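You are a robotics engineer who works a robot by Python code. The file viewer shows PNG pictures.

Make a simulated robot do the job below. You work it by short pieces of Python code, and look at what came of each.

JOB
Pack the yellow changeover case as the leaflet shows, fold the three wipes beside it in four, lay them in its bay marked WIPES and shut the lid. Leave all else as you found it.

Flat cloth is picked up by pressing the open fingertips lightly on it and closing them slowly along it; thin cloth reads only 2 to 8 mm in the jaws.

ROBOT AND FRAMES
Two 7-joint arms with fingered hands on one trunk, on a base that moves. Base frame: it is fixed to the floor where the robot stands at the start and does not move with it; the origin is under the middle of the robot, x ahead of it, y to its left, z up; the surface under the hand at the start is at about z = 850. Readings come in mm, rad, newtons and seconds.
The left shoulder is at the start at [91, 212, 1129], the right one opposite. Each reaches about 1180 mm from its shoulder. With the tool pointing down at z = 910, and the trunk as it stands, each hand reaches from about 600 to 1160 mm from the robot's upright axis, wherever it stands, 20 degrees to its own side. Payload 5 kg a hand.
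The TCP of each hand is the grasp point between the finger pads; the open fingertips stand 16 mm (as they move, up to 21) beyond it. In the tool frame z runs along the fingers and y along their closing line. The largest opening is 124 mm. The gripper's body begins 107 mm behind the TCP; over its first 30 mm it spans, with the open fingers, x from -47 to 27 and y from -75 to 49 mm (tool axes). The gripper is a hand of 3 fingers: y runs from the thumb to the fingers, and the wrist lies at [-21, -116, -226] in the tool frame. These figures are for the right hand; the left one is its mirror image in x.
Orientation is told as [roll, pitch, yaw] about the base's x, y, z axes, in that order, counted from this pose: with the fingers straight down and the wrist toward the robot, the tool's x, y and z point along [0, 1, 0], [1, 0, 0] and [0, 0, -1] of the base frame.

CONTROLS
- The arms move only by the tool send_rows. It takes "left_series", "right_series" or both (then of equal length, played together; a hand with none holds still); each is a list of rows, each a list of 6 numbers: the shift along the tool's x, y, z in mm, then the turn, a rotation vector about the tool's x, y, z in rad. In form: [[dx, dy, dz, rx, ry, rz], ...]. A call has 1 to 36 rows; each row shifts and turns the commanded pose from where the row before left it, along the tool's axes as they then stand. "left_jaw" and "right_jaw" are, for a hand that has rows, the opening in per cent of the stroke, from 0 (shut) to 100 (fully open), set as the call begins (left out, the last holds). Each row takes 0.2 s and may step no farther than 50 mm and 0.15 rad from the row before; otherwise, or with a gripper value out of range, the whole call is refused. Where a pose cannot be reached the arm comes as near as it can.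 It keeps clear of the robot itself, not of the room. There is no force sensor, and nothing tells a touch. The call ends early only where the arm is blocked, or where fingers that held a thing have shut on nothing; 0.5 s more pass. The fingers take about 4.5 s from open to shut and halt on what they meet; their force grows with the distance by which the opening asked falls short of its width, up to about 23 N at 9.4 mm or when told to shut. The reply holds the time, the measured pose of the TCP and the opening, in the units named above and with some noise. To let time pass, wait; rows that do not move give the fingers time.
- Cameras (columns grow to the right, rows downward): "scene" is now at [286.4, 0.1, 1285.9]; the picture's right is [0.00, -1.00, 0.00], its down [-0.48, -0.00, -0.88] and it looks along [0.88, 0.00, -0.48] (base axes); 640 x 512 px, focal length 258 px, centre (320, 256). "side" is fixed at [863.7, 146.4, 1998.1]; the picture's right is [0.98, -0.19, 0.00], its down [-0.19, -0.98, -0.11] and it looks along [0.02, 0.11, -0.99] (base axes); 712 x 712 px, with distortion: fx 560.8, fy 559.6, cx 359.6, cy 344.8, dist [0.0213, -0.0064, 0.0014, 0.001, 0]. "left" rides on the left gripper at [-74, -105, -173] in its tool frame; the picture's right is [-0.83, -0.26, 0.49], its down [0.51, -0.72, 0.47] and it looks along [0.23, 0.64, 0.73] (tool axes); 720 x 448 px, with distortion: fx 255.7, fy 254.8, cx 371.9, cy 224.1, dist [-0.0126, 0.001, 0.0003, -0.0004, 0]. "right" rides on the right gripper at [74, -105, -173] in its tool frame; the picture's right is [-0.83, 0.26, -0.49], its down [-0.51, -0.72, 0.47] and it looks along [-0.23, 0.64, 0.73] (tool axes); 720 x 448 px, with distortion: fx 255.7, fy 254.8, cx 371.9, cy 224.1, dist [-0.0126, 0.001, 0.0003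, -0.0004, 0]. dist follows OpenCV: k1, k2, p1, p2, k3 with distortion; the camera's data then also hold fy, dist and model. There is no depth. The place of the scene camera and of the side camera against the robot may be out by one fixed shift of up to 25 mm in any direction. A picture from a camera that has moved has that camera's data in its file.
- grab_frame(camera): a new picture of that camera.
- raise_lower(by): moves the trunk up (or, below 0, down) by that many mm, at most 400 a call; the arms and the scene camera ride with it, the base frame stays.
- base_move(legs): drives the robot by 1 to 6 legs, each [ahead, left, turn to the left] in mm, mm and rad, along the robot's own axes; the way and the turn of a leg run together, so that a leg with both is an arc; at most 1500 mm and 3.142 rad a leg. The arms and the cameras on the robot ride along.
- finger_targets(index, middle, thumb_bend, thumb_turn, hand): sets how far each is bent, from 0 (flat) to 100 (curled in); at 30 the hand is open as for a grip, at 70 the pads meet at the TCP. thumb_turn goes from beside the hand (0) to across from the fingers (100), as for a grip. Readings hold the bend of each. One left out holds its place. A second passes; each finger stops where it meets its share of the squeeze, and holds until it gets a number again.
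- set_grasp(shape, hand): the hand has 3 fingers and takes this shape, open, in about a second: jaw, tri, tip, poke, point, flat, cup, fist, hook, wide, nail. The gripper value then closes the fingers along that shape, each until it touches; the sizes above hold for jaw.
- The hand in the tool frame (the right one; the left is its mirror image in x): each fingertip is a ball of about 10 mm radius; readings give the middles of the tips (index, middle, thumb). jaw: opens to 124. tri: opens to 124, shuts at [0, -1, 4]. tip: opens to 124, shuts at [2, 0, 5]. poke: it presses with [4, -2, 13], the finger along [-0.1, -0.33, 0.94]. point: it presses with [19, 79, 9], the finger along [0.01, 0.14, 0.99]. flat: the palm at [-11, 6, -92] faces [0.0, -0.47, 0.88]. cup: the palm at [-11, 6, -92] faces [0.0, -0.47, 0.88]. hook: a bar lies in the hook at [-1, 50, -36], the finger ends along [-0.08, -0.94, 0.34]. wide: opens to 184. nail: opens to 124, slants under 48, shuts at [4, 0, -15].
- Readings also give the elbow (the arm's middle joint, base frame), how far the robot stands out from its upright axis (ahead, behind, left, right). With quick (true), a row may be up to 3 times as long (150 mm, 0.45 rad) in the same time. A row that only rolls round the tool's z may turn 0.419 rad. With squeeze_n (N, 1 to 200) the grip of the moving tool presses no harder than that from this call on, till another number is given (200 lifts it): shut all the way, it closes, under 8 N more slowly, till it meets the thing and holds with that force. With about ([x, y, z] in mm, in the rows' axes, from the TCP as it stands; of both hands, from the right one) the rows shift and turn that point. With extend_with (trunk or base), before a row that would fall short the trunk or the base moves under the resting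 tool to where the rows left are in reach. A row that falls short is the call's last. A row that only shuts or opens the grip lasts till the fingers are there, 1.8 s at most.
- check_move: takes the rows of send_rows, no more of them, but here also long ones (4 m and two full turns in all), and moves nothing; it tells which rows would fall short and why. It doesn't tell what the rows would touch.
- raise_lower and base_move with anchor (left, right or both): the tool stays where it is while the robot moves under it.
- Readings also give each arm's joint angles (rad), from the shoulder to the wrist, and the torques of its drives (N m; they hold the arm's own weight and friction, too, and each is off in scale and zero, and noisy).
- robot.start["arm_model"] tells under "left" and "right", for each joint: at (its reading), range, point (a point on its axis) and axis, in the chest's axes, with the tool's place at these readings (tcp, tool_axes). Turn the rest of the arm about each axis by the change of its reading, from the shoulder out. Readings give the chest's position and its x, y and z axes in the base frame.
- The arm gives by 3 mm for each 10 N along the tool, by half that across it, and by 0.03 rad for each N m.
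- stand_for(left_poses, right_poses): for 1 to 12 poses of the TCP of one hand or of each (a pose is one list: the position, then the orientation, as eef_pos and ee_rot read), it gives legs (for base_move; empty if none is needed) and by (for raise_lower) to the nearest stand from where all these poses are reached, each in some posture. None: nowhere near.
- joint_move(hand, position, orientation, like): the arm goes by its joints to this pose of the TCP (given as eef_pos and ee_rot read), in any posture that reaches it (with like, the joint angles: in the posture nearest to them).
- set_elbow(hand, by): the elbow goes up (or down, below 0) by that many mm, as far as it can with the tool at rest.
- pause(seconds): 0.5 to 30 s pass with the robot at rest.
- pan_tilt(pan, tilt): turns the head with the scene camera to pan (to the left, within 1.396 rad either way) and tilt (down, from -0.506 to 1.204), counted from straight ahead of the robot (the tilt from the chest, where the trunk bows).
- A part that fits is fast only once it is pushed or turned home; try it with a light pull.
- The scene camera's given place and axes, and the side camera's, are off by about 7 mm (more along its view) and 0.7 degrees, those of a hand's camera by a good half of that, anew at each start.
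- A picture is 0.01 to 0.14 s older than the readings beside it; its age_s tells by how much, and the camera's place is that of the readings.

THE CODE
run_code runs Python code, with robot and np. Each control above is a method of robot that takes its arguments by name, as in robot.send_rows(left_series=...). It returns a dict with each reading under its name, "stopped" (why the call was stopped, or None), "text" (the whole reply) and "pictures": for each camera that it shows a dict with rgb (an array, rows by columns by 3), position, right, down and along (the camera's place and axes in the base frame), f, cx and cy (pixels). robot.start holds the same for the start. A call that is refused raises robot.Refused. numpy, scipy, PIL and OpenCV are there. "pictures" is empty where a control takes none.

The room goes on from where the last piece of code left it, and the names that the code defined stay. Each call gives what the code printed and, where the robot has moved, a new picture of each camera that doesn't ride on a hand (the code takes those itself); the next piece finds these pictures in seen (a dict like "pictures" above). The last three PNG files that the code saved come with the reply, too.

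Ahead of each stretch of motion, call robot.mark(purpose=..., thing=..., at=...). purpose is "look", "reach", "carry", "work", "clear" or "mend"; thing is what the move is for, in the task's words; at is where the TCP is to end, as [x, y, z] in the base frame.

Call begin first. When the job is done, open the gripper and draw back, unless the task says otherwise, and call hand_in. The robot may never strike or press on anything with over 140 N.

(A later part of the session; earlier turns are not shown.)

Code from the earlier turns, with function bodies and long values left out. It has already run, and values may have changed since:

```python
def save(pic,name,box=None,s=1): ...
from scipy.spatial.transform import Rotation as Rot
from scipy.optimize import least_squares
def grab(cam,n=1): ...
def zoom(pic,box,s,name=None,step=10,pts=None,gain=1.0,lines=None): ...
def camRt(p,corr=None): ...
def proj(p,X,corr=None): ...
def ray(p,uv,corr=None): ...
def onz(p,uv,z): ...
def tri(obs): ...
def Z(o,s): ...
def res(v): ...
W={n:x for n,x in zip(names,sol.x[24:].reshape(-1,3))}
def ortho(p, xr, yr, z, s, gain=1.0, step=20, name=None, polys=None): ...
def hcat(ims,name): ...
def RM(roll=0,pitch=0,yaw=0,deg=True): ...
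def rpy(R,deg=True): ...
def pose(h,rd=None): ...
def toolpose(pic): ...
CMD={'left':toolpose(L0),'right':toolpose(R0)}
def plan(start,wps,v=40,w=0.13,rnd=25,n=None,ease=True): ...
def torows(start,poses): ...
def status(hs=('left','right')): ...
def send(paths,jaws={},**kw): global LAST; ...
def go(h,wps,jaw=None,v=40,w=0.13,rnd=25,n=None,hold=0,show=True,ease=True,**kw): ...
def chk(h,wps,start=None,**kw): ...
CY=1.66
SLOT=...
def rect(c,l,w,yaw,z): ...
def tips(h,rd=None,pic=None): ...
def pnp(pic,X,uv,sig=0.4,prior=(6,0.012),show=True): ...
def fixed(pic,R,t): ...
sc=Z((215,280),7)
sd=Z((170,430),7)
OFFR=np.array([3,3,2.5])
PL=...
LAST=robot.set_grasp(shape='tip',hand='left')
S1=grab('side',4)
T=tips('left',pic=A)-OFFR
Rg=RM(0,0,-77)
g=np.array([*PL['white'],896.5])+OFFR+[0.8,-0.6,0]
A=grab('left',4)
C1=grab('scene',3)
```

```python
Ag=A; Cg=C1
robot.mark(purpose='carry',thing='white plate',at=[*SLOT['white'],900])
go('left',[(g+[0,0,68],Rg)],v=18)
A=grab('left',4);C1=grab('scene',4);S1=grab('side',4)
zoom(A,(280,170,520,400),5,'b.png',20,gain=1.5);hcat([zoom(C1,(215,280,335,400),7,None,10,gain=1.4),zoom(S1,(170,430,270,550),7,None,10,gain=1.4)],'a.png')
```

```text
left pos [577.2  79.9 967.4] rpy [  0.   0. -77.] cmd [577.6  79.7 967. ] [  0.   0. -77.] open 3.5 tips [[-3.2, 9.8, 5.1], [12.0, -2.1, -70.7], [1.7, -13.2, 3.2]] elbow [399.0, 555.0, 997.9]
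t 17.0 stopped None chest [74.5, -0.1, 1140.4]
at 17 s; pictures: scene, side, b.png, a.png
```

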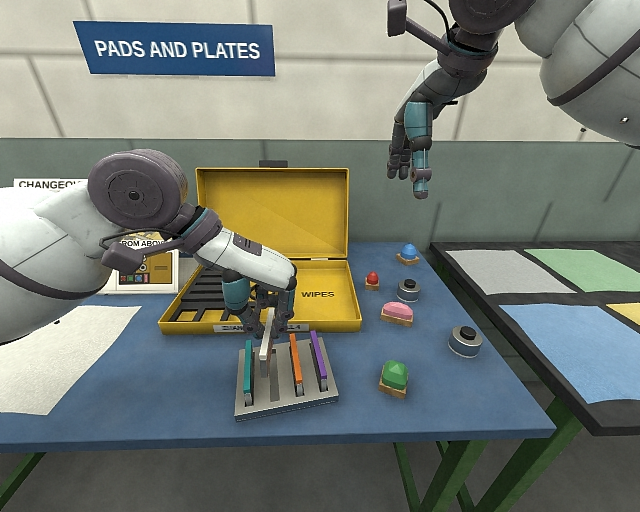

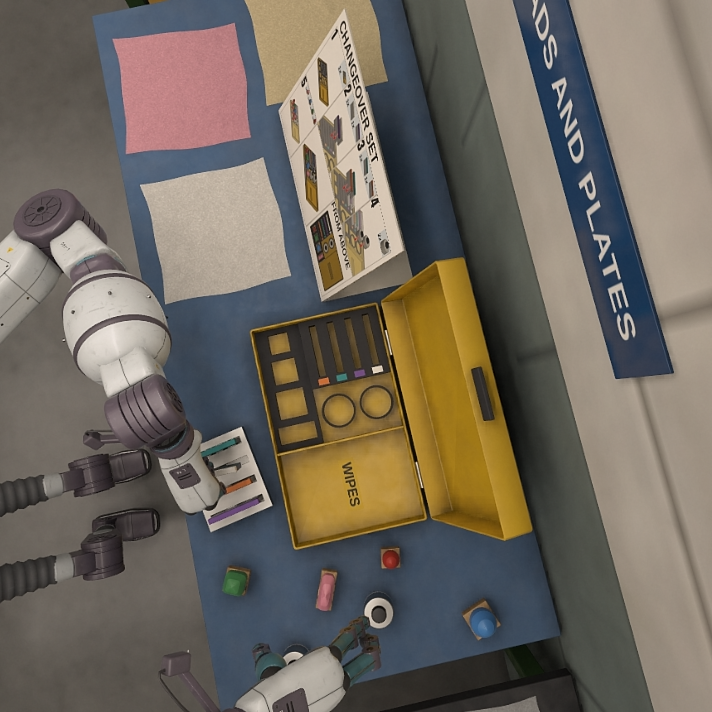

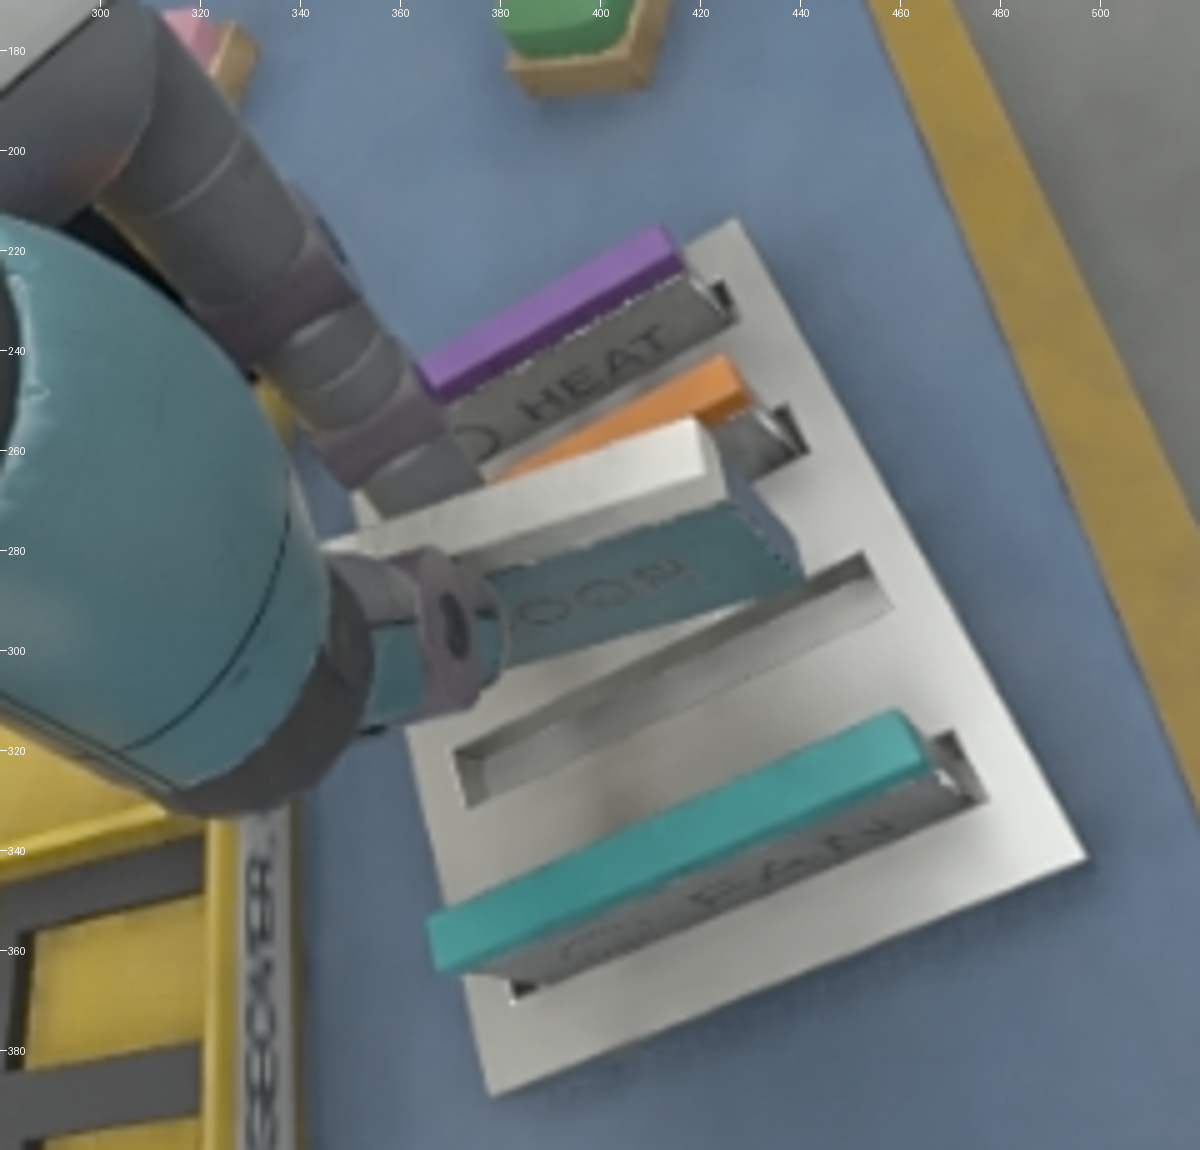

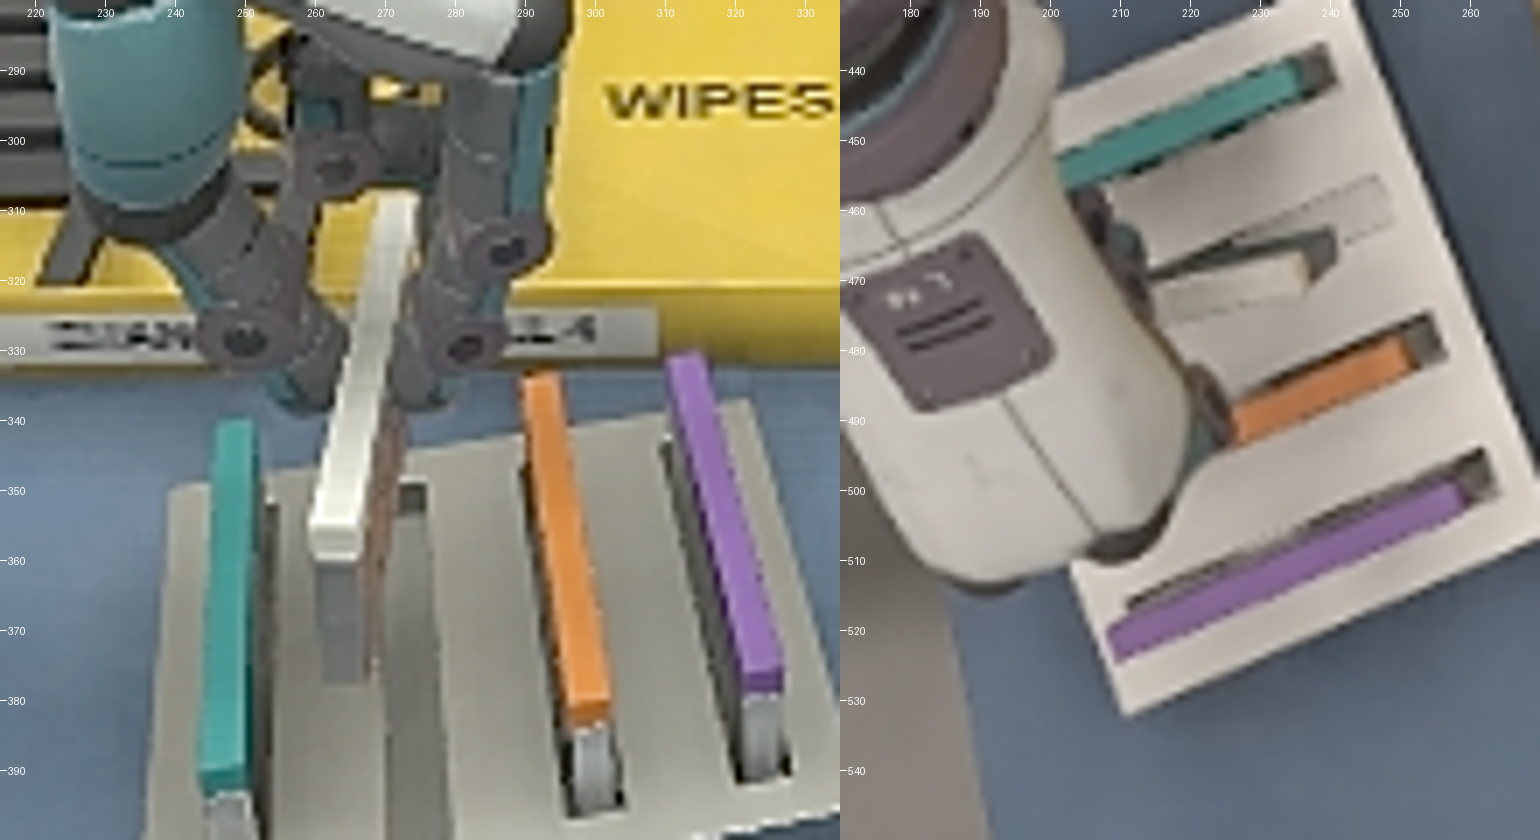

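```python
a=Z((280,170),5)
Af=pnp(A,[W['kFR'],W['kFL'],W['kBL'],W['bBR']],[a(736,219),a(1088,856),a(491,1096),a(14,933)])
def fitbody(obs,lobs,p0,R0,extra=None,show=True,pri=(20,0.3)):
    # obs: (pic,local point,uv); lobs: (pic,local A,local B,uv on that line)
    def f(v):
        R=R0@Rot.from_rotvec(v[3:6]).as_matrix();p=p0+v[:3];o=[]
        for pic,x,uv in obs: o+=list(proj(pic,p+R@np.array(x,float))-uv)
        for pic,x1,x2,uv in lobs:
            u1,u2=proj(pic,np.array([p+R@np.array(x1,float),p+R@np.array(x2,float)]));d=(u2-u1)/np.linalg.norm(u2-u1);e=uv-u1;o.append(d[0]*e[1]-d[1]*e[0])
        o=np.array(o)/0.4
        return np.r_[o,v[:3]/pri[0],v[3:6]/pri[1],[] if extra is None else extra(p,R)]
    s_=least_squares(f,np.zeros(6),loss='soft_l1',x_scale=[1,1,1,.02,.02,.02]);v=s_.x
    if show: print('res',(s_.fun*0.4).round(1))
    return p0+v[:3],R0@Rot.from_rotvec(v[3:6]).as_matrix()
Rz=lambda d:Rot.from_euler('z',d,degrees=True).as_matrix()
eul=lambda R:Rot.from_matrix(R).as_euler('xyz',degrees=True)
# plate frame: origin top centre, x along (far=+ at the rack), y to the thumb side, z up
HW=4.8;HB=4.0
ob=[(Af,(-50,-HW,0),a(693,416)),(Af,(-50,HW,0),a(704,470)),(Af,(-50,HB,-50),a(806,580)),
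 (C1,(-50,HW,0),sc(310,521)),(C1,(-50,-HW,0),sc(362,521)),(C1,(50,HW,0),sc(384,195)),(C1,(50,-HW,0),sc(418,195)),(C1,(-50,HB,-50),sc(323,686)),(C1,(-50,-HB,-50),sc(367,686)),
 (S1,(50,HW,0),sd(460,253)),(S1,(50,-HW,0),sd(468,290)),(S1,(50,HB,-50),sd(493,230))]
lo=[(Af,(-50,-HW,0),(50,-HW,0),a(330,546)),(Af,(-50,HB,-50),(50,HB,-50),a(505,669))]
pp,Rpl=fitbody(ob,lo,np.array([574,77,967.]),Rz(0))
print(pp,eul(Rpl))
```

```text
pnp err [ 0.8  0.2  0.4 40.7] cam shift [-1.7 -3.9  1.1] rot [-0.   1.3  0.2]
res [ 1.9  0.   2.2  0.1  0.9  0.1  0.6 -0.6 -0.  -0.6 -0.8  0.2 -0.2  0.4  0.8 -1.3 -0.2 -1.3  1.   0.   1.   0.   1.5 -0.6 -0.5 -0.2  0.   0.   0.   0.1  0.
  0.1]
[575.   77.9 967.4] [3.2 0.4 2.5]
at 17 s; pictures: none, as the robot has not moved
```

```python
Af=pnp(A,[W['kFR'],W['kFL'],W['kBL'],W['pBR']],[a(736,219),a(1088,856),a(491,1096),a(14,933)])
ob=[(Af if o[0]['cam']=='fix' else o[0],o[1],o[2]) for o in ob]; lo=[(Af,)+o[1:] for o in lo]
pp,Rpl=fitbody(ob,lo,np.array([574,77,967.]),Rz(0))
print(pp,eul(Rpl))
def boxlines(p,R,xr,yr,zr):
    c=lambda i,j,k:p+R@np.array([xr[i],yr[j],zr[k]],float)
    L=[np.array([c(0,0,k),c(0,1,k),c(1,1,k),c(1,0,k),c(0,0,k)]) for k in (0,1)]
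    return L+[np.array([c(i,j,0),c(i,j,1)]) for i in (0,1) for j in (0,1)]
def platelines(p,R): return boxlines(p,R,(-50,50),(-HW,HW),(-7,0))[:2]+boxlines(p,R,(-50,50),(-HB,HB),(-50,-7))
zoom(Af,(320,220,470,330),9,'b.png',20,gain=1.5,lines=[proj(Af,l_) for l_ in platelines(pp,Rpl)])
hcat([zoom(C1,(245,300,295,385),10,None,10,gain=1.4,lines=[proj(C1,l_) for l_ in platelines(pp,Rpl)]),zoom(S1,(195,450,255,490),12,None,10,gain=1.4,lines=[proj(S1,l_) for l_ in platelines(pp,Rpl)])],'a.png')
```

```text
pnp err [0.2 0.3 0.5 0.1] cam shift [-5.5 -3.1 -0.8] rot [-0.2  0.5 -0.1]
res [ 0.3 -0.   0.6  0.   0.2 -0.1  0.3 -0.2 -0.3 -0.2 -0.9  0.3 -0.3  0.5  0.6 -1.  -0.3 -1.   0.5  0.2  0.6  0.1  1.2 -0.4 -0.4 -0.   0.   0.   0.   0.1  0.
  0.1]
[574.2  78.  967.6] [3.  0.2 2.4]
at 17 s; pictures: b.png, a.png
```

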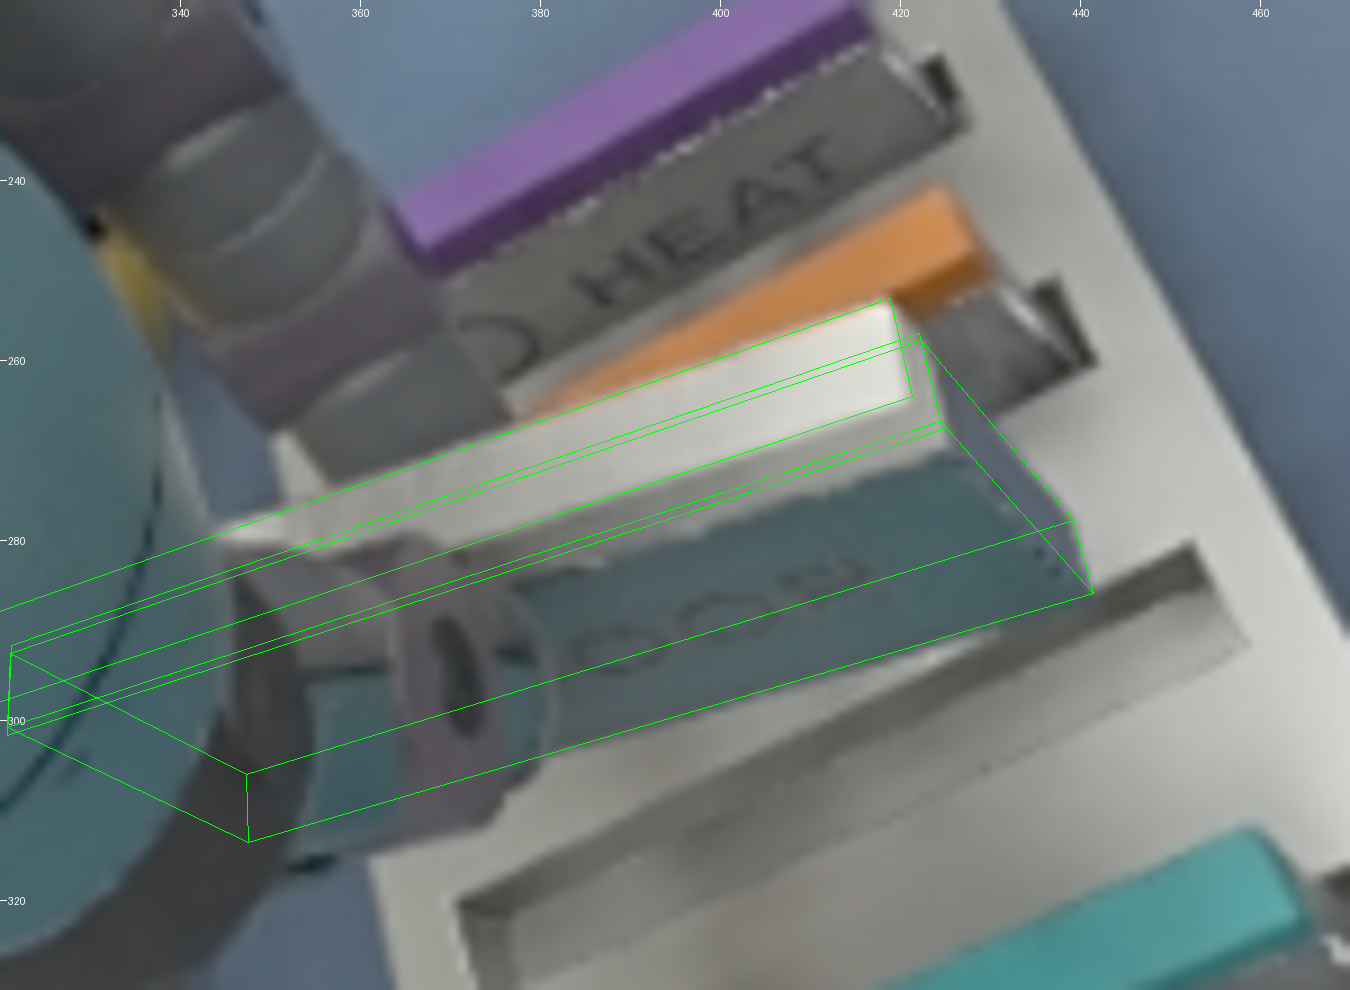

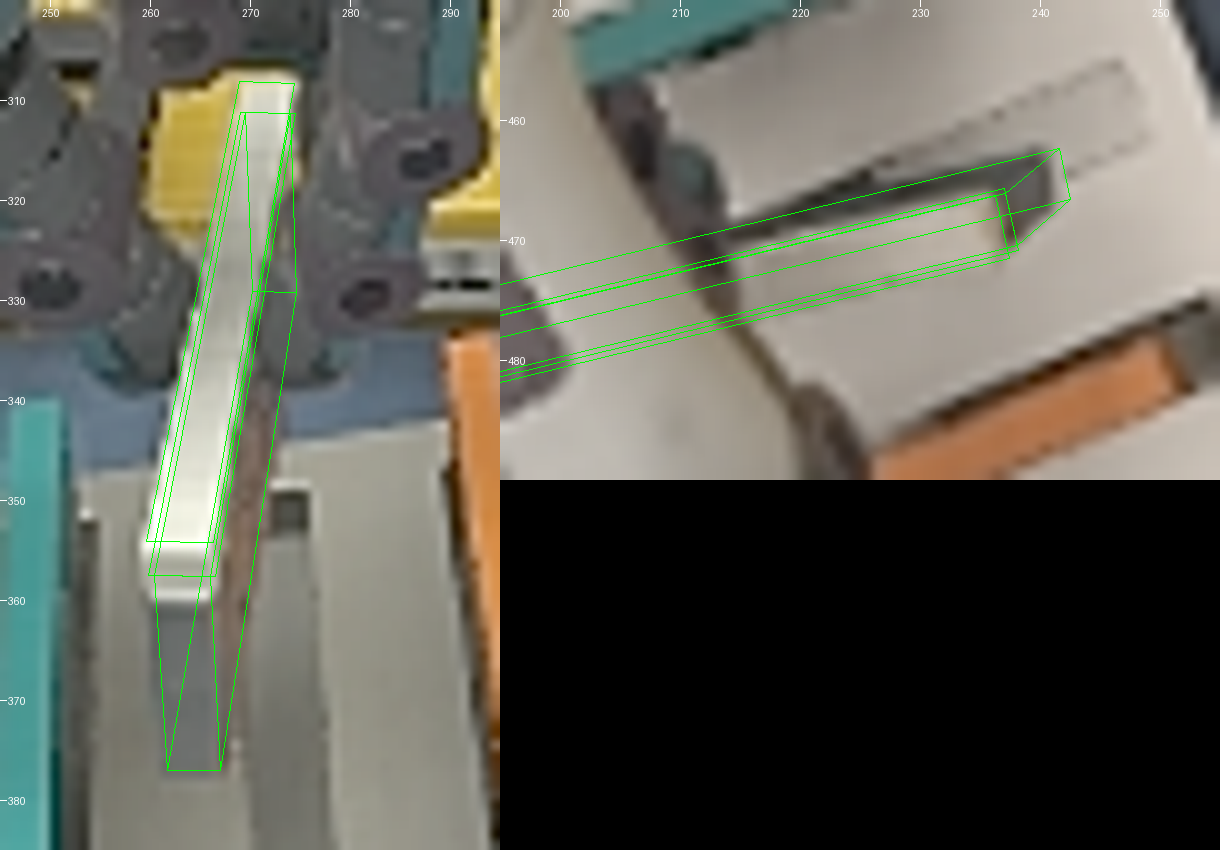

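```python
def rel(p1,R1,p2,R2): return R1.T@(p2-p1),R1.T@R2
def hand_for(pd,Rd,inh):
    R=Rd@inh[1].T; return np.array(pd,float)-R@inh[0],R
pt,Rt=CMD['left']
INH=rel(pt-OFFR,Rt,pp,Rpl)
Rc,tc=camRt(Af); INC=rel(tc,Rc,pp,Rpl)
print(INH[0])
RS=Rz(90+CY)
h1=hand_for([*SLOT['white'],965],RS,INH); h2=hand_for([*SLOT['white'],932],RS,INH)
print(h2[0],rpy(h2[1]))
go('left',[h1,h2],v=32,rnd=40)
A2=grab('left',4);C2=grab('scene',4);S2=grab('side',4)
def slotlines(): return [rect(SLOT[k],104,14,CY+90,870.1) for k in SLOT]
Rc,tc=camRt(A2); pp2,Rp2=tc+Rc@INC[0],Rc@INC[1]
zoom(A2,(300,190,560,400),5.5,'b.png',20,gain=1.6,lines=[proj(A2,l_) for l_ in platelines(pp2,Rp2)[:1]+platelines(pp2,Rp2)[2:3]+slotlines()],pts=proj(A2,np.array([W[k] for k in ['tw','tp','tt','to']])))
hcat([zoom(C2,(180,220,270,300),8,None,10,gain=1.4),zoom(S2,(330,290,410,390),8,None,10,gain=1.4)],'a.png')
```

```text
[-0.1 -1.4 -3.1]
[910.5 275.8 928.9] [-0.3 -3.  12.3]
left pos [911. 276. 929.] rpy [-0.2 -3.  12.3] cmd [910.5 275.8 928.9] [-0.3 -3.  12.3] open 3.7 tips [[-3.2, 9.8, 5.1], [12.0, -2.1, -70.7], [0.3, -12.4, 3.2]] elbow [441.0, 514.8, 1004.9]
t 20.5 stopped None chest [74.6, 0.0, 1140.3]
at 20 s; pictures: scene, side, b.png, a.png
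```

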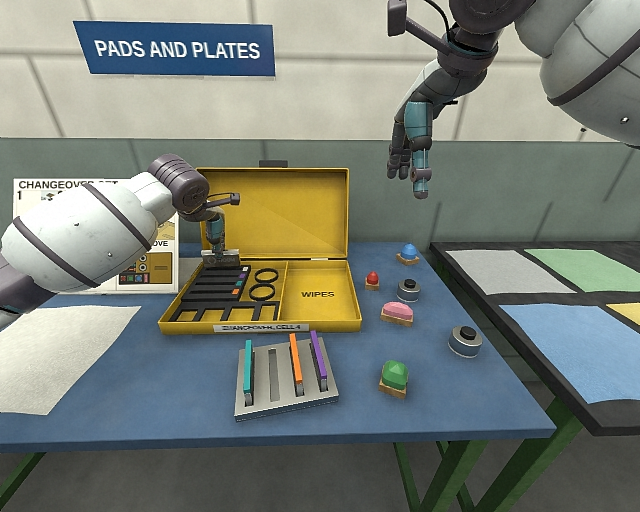

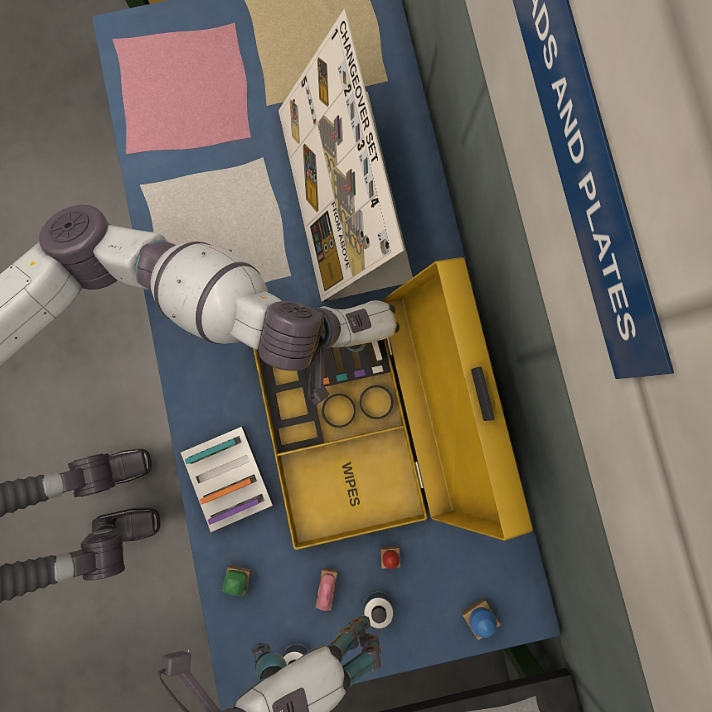

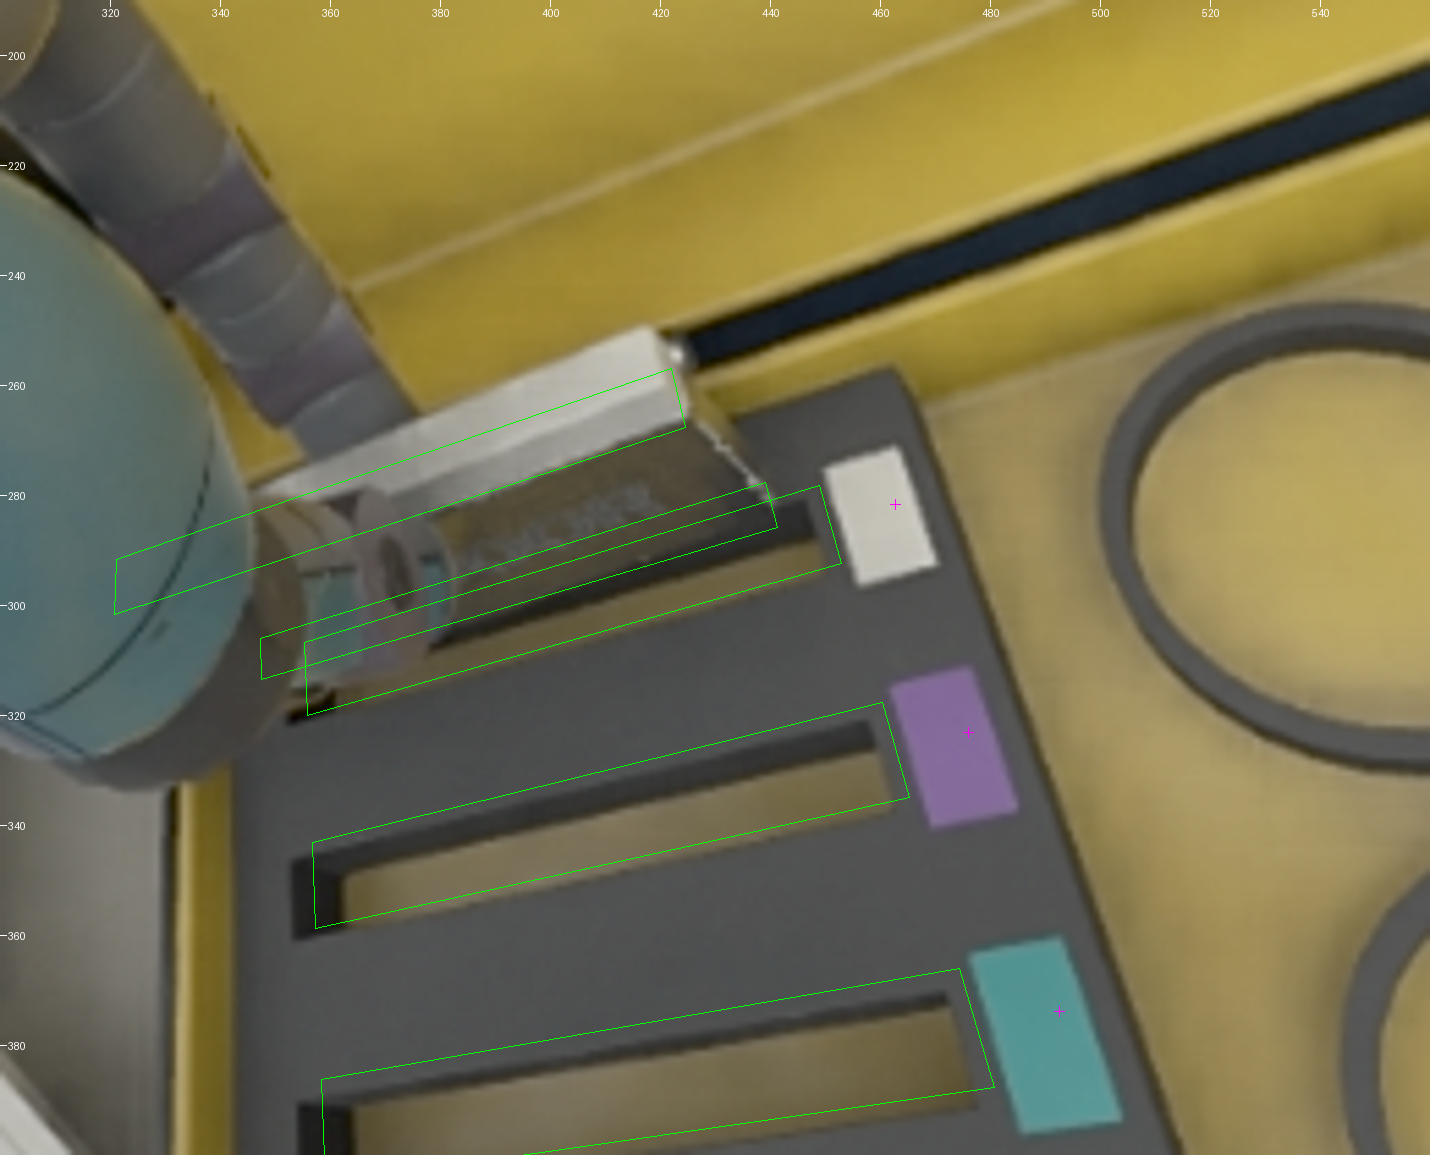

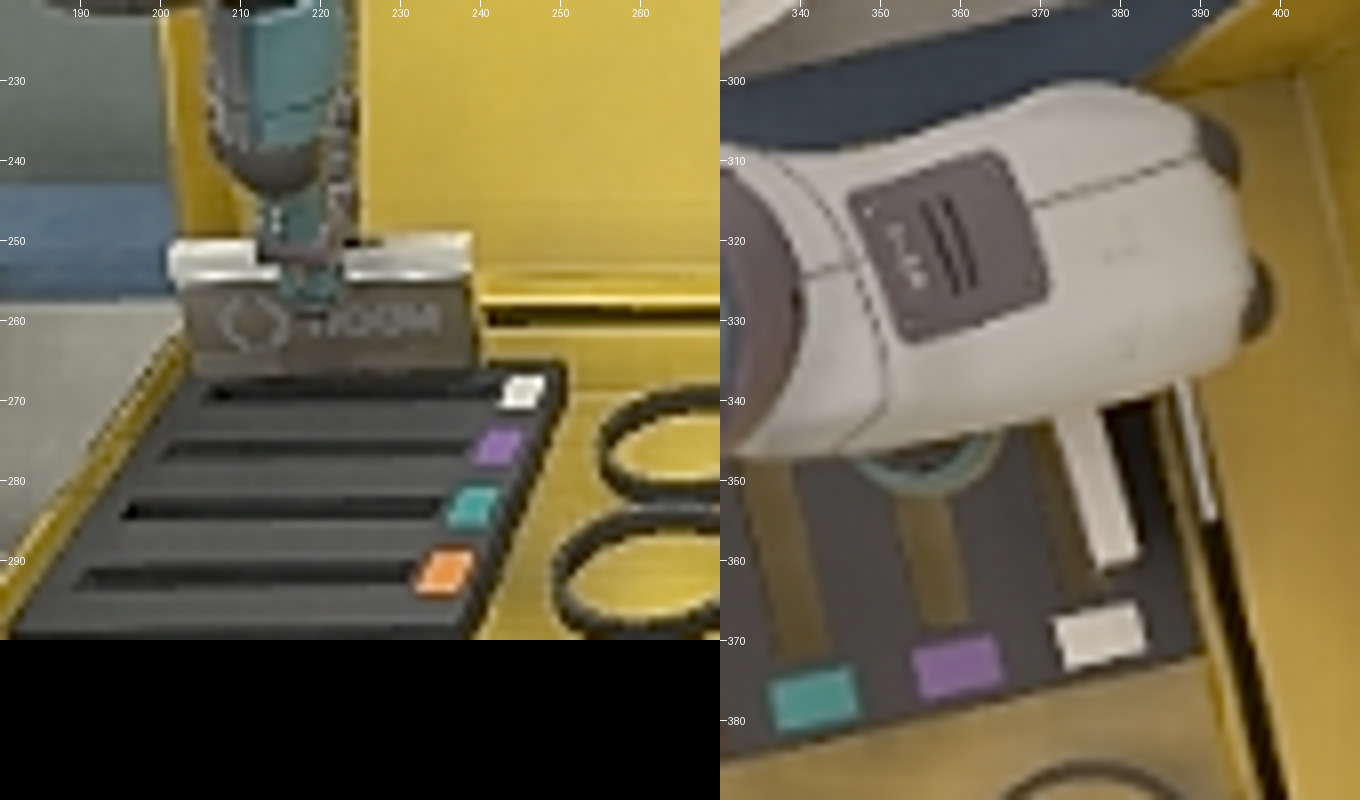

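```python
a=Z((300,190),5.5); sc=Z((180,220),8); sd=Z((330,290),8)
def slotc(k,side,far): # side +1 = left end
    u=np.array([-np.sin(np.radians(CY)),np.cos(np.radians(CY))]);v=np.array([u[1],-u[0]])
    return np.r_[SLOT[k]+side*52*u+far*7*v,870.1]
A2f=pnp(A2,[W['tw'],W['tp'],W['tt'],slotc('purple',1,1),slotc('purple',1,-1),slotc('teal',1,1),slotc('white',1,-1),slotc('purple',-1,1),slotc('teal',-1,1)],
 [a(879.7,516.5),a(952.7,747.7),a(1043.5,1036),a(291,858),a(293,941),a(298,1104),a(287,725),a(868,719),a(946,992)])
ob=[(A2f,(-50,-HW,0),a(648,324)),(A2f,(-50,HB,-50),a(771,503)),
 (C2,(-50,-HW,0),sc(472,234)),(C2,(50,HB,-50),sc(189,374)),(C2,(-50,HB,-50),sc(479,367)),
 (S2,(-50,HW,0),sd(378,570)),(S2,(-50,-HW,0),sd(421,562))]
lo=[(A2f,(-50,-HW,0),(50,-HW,0),a(260,484)),(A2f,(-50,HB,-50),(50,HB,-50),a(445,636)),(S2,(-50,HW,0),(50,HW,0),sd(333,420)),(S2,(-50,-HW,0),(50,-HW,0),sd(380,408)),(C2,(-50,-HW,0),(50,-HW,0),sc(200,241))]
pp,Rpl=fitbody(ob,lo,np.array([909,275,932.]),RS)
print(pp,eul(RS.T@Rpl), 'bottom',pp+Rpl@[0,0,-50],'slot',SLOT['white'])
zoom(A2f,(320,230,480,330),9,'b.png',20,gain=1.8,lines=[proj(A2f,l_) for l_ in platelines(pp,Rpl)[1:]+slotlines()])
zoom(A2f,(0,0,720,448),2,'a.png',50,gain=1.4,pts=proj(A2f,np.array([W[k] for k in ['tw','tp','tt','to','h2a','h2b','h1b','BR']])))
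```

```text
pnp err [0.2 0.4 0.3 0.2 0.7 0.8 0.5 0.3 0.4] cam shift [ 3.  -1.8 -3.3] rot [-0.1  0.1  0. ]
res [ 0.2 -0.1  0.1  0.7 -0.4 -0.3  0.4 -0.3  0.2 -0.3  0.7 -0.4  0.2 -1.   1.6 -0.4 -0.3  0.8 -0.6  0.   0.  -0.  -0.  -0.   0.1]
[910.4 275.4 931.6] [-0.5 -2.   5.6] bottom [910.6 277.2 881.6] slot [909.  275.4]
at 20 s; pictures: b.png, a.png
```

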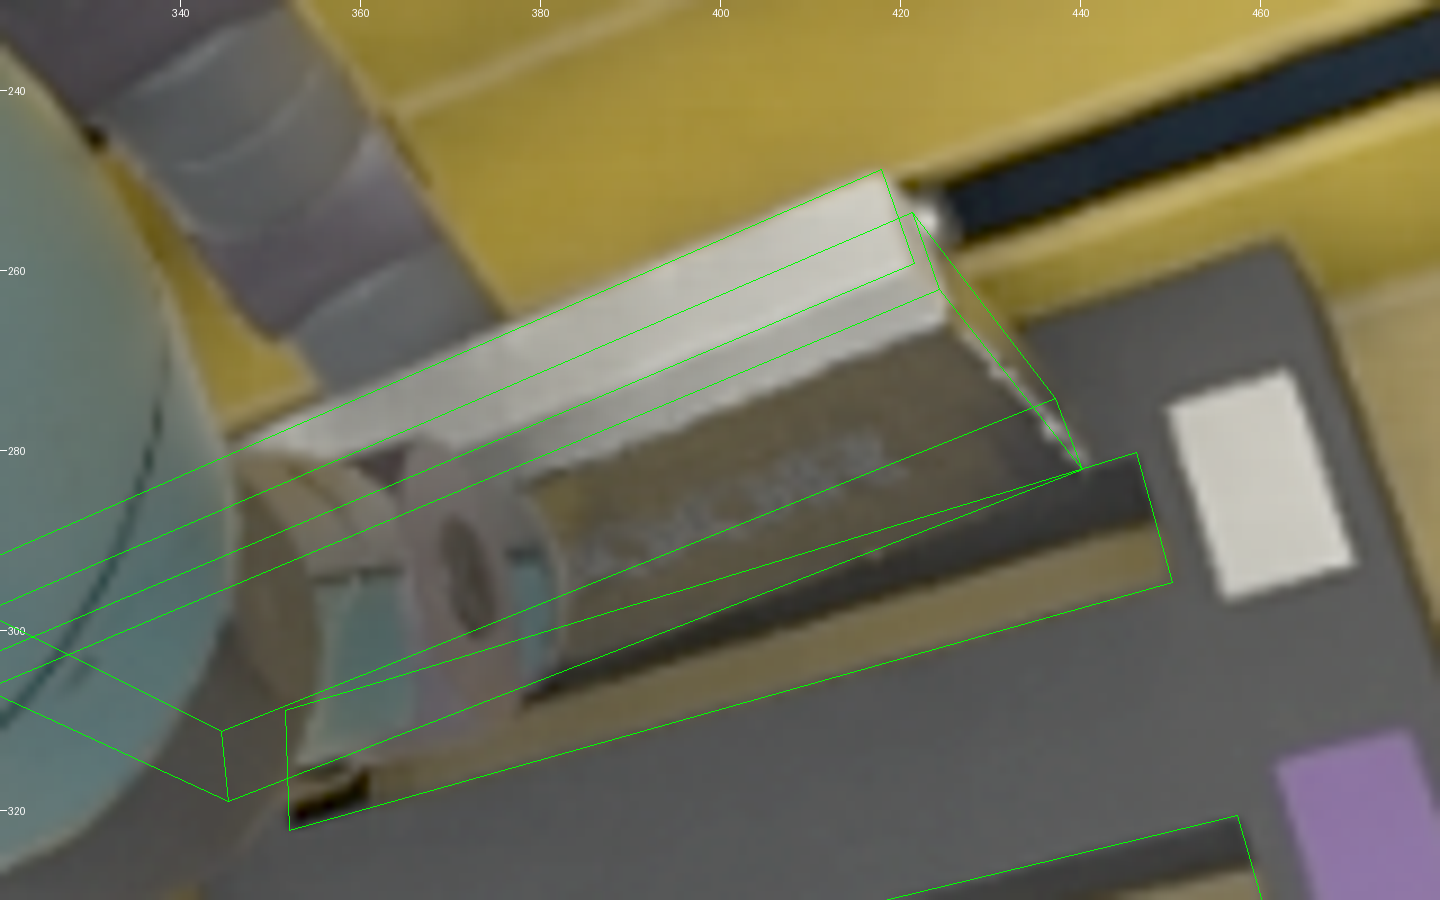

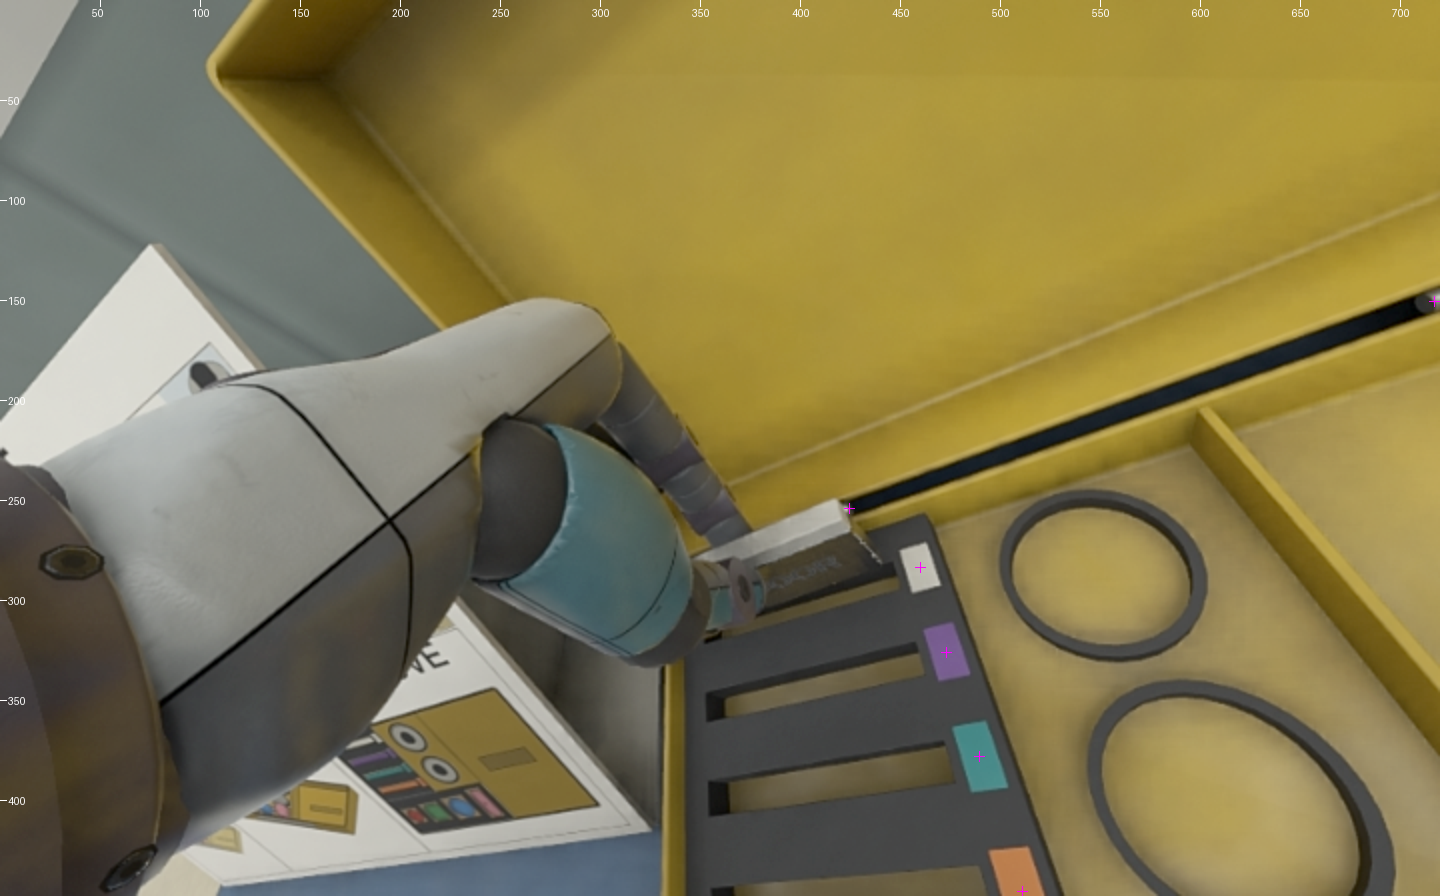

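```python
def correct(h,pp,Rpl,pd,Rd,piv=np.zeros(3)):
    p,R=CMD[h]; D=Rd@Rpl.T
    return np.array(pd,float)+D@(p-(pp+Rpl@piv)),D@R
tg=correct('left',pp,Rpl,[*SLOT['white'],873.5],RS@Rot.from_euler('y',-1,degrees=True).as_matrix(),np.array([0,0,-50.]))
go('left',[tg],v=5,w=0.04)
Rc,tc=camRt(A2f); INC=rel(tc,Rc,pp,Rpl)
def follow(picf,pic):
    # carry the PnP correction of picf over to a new picture from nearby
    R0_,t0=camRt(picf['told']);R1_,t1=camRt(picf);R,t=camRt(pic);D=R1_@R0_.T
    return fixed(pic,D@R,t+(t1-t0))
A3=grab('left',5);A3f=follow(A2f,A3);C2=grab('scene',4);S2=grab('side',4)
Rc,tc=camRt(A3f); pp2,Rp2=tc+Rc@INC[0],Rc@INC[1]
print(pp2,eul(RS.T@Rp2))
zoom(A3f,(320,230,480,350),9,'b.png',20,gain=1.8,lines=[proj(A3f,l_) for l_ in platelines(pp2,Rp2)[1:3]+slotlines()])
hcat([zoom(C2,(190,235,260,285),10,None,10,gain=1.6),zoom(S2,(355,330,400,380),14,None,10,gain=1.6)],'a.png')
```

```text
left pos [909.1 274.8 920.3] rpy [-1.3 -2.7  6.6] cmd [909.1 274.9 920.8] [-1.3 -2.4  6.8] open 3.7 tips [[-3.2, 9.8, 5.1], [12.0, -2.1, -70.7], [0.3, -12.4, 3.2]] elbow [433.0, 523.0, 999.0]
t 21.7 stopped None chest [74.7, -0.1, 1140.3]
[908.9 274.8 922.7] [-0.3 -0.8 -0.1]
at 22 s; pictures: scene, side, b.png, a.png
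```

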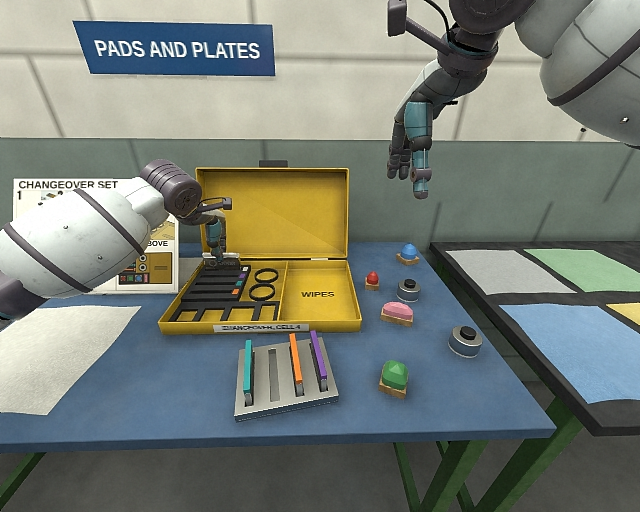

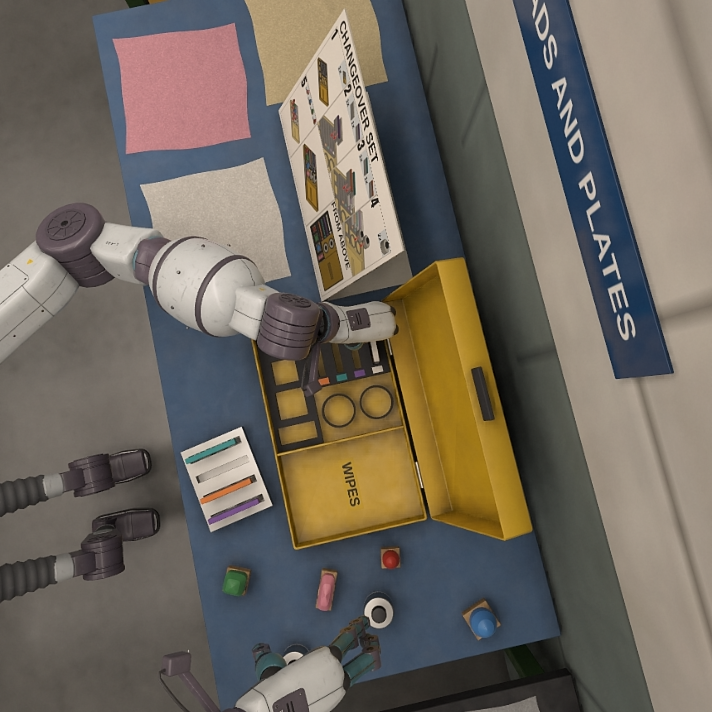

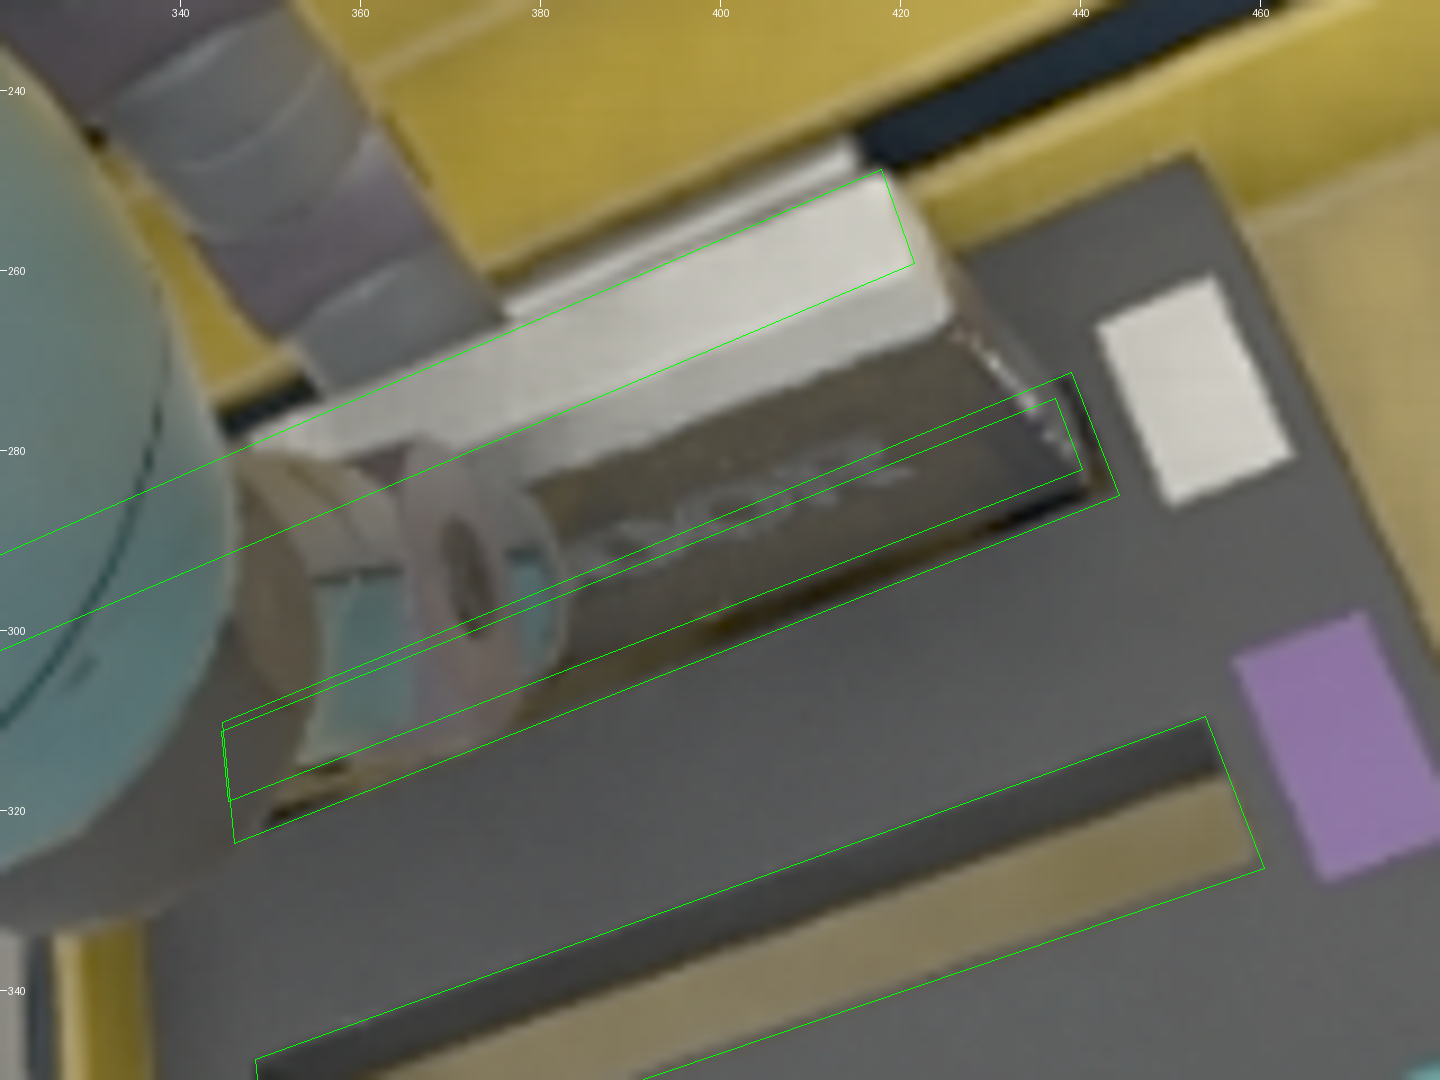

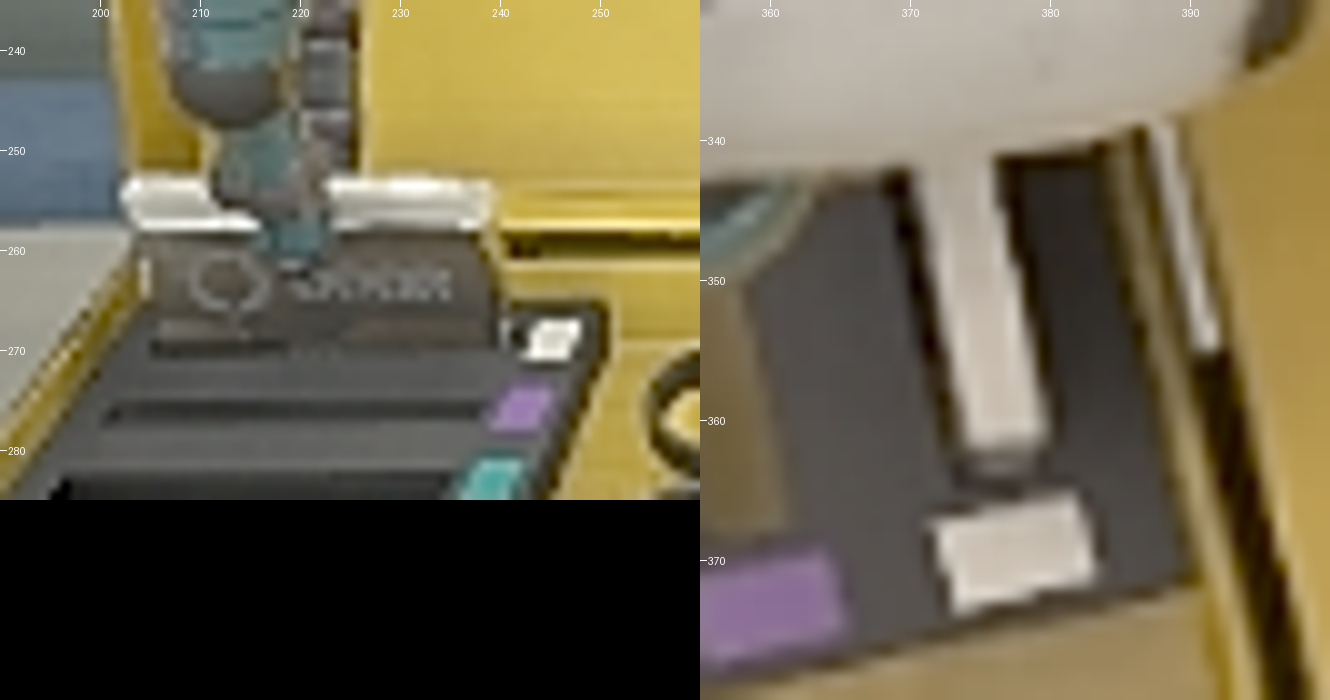

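```python
p,R=CMD['left']; p=p+[0.8,0,0]
go('left',[(p+[0,0,-8],R),(p+[0,0,-21.5],R)],v=5,rnd=0)
A3=grab('left',4);A3f=follow(A2f,A3);C2=grab('scene',3)
Rc,tc=camRt(A3f); pp2,Rp2=tc+Rc@INC[0],Rc@INC[1]
print(pp2,eul(RS.T@Rp2))
zoom(A3f,(320,220,480,340),7,'b.png',20,gain=1.8,lines=[proj(A3f,l_) for l_ in platelines(pp2,Rp2)[1:2]+slotlines()])
```

```text
left pos [909.7 274.3 901.8] rpy [-1.4 -2.6  6.7] cmd [909.9 274.9 899.3] [-1.3 -2.4  6.8] open 4.0 tips [[-3.2, 9.8, 5.1], [12.0, -2.1, -70.7], [0.3, -12.4, 3.2]] elbow [430.1, 523.2, 994.1]
t 23.0 stopped None chest [74.0, -0.1, 1140.3]
[909.6 274.4 904.3] [-0.2 -0.8 -0.1]
at 23 s; pictures: scene, side, b.png
```

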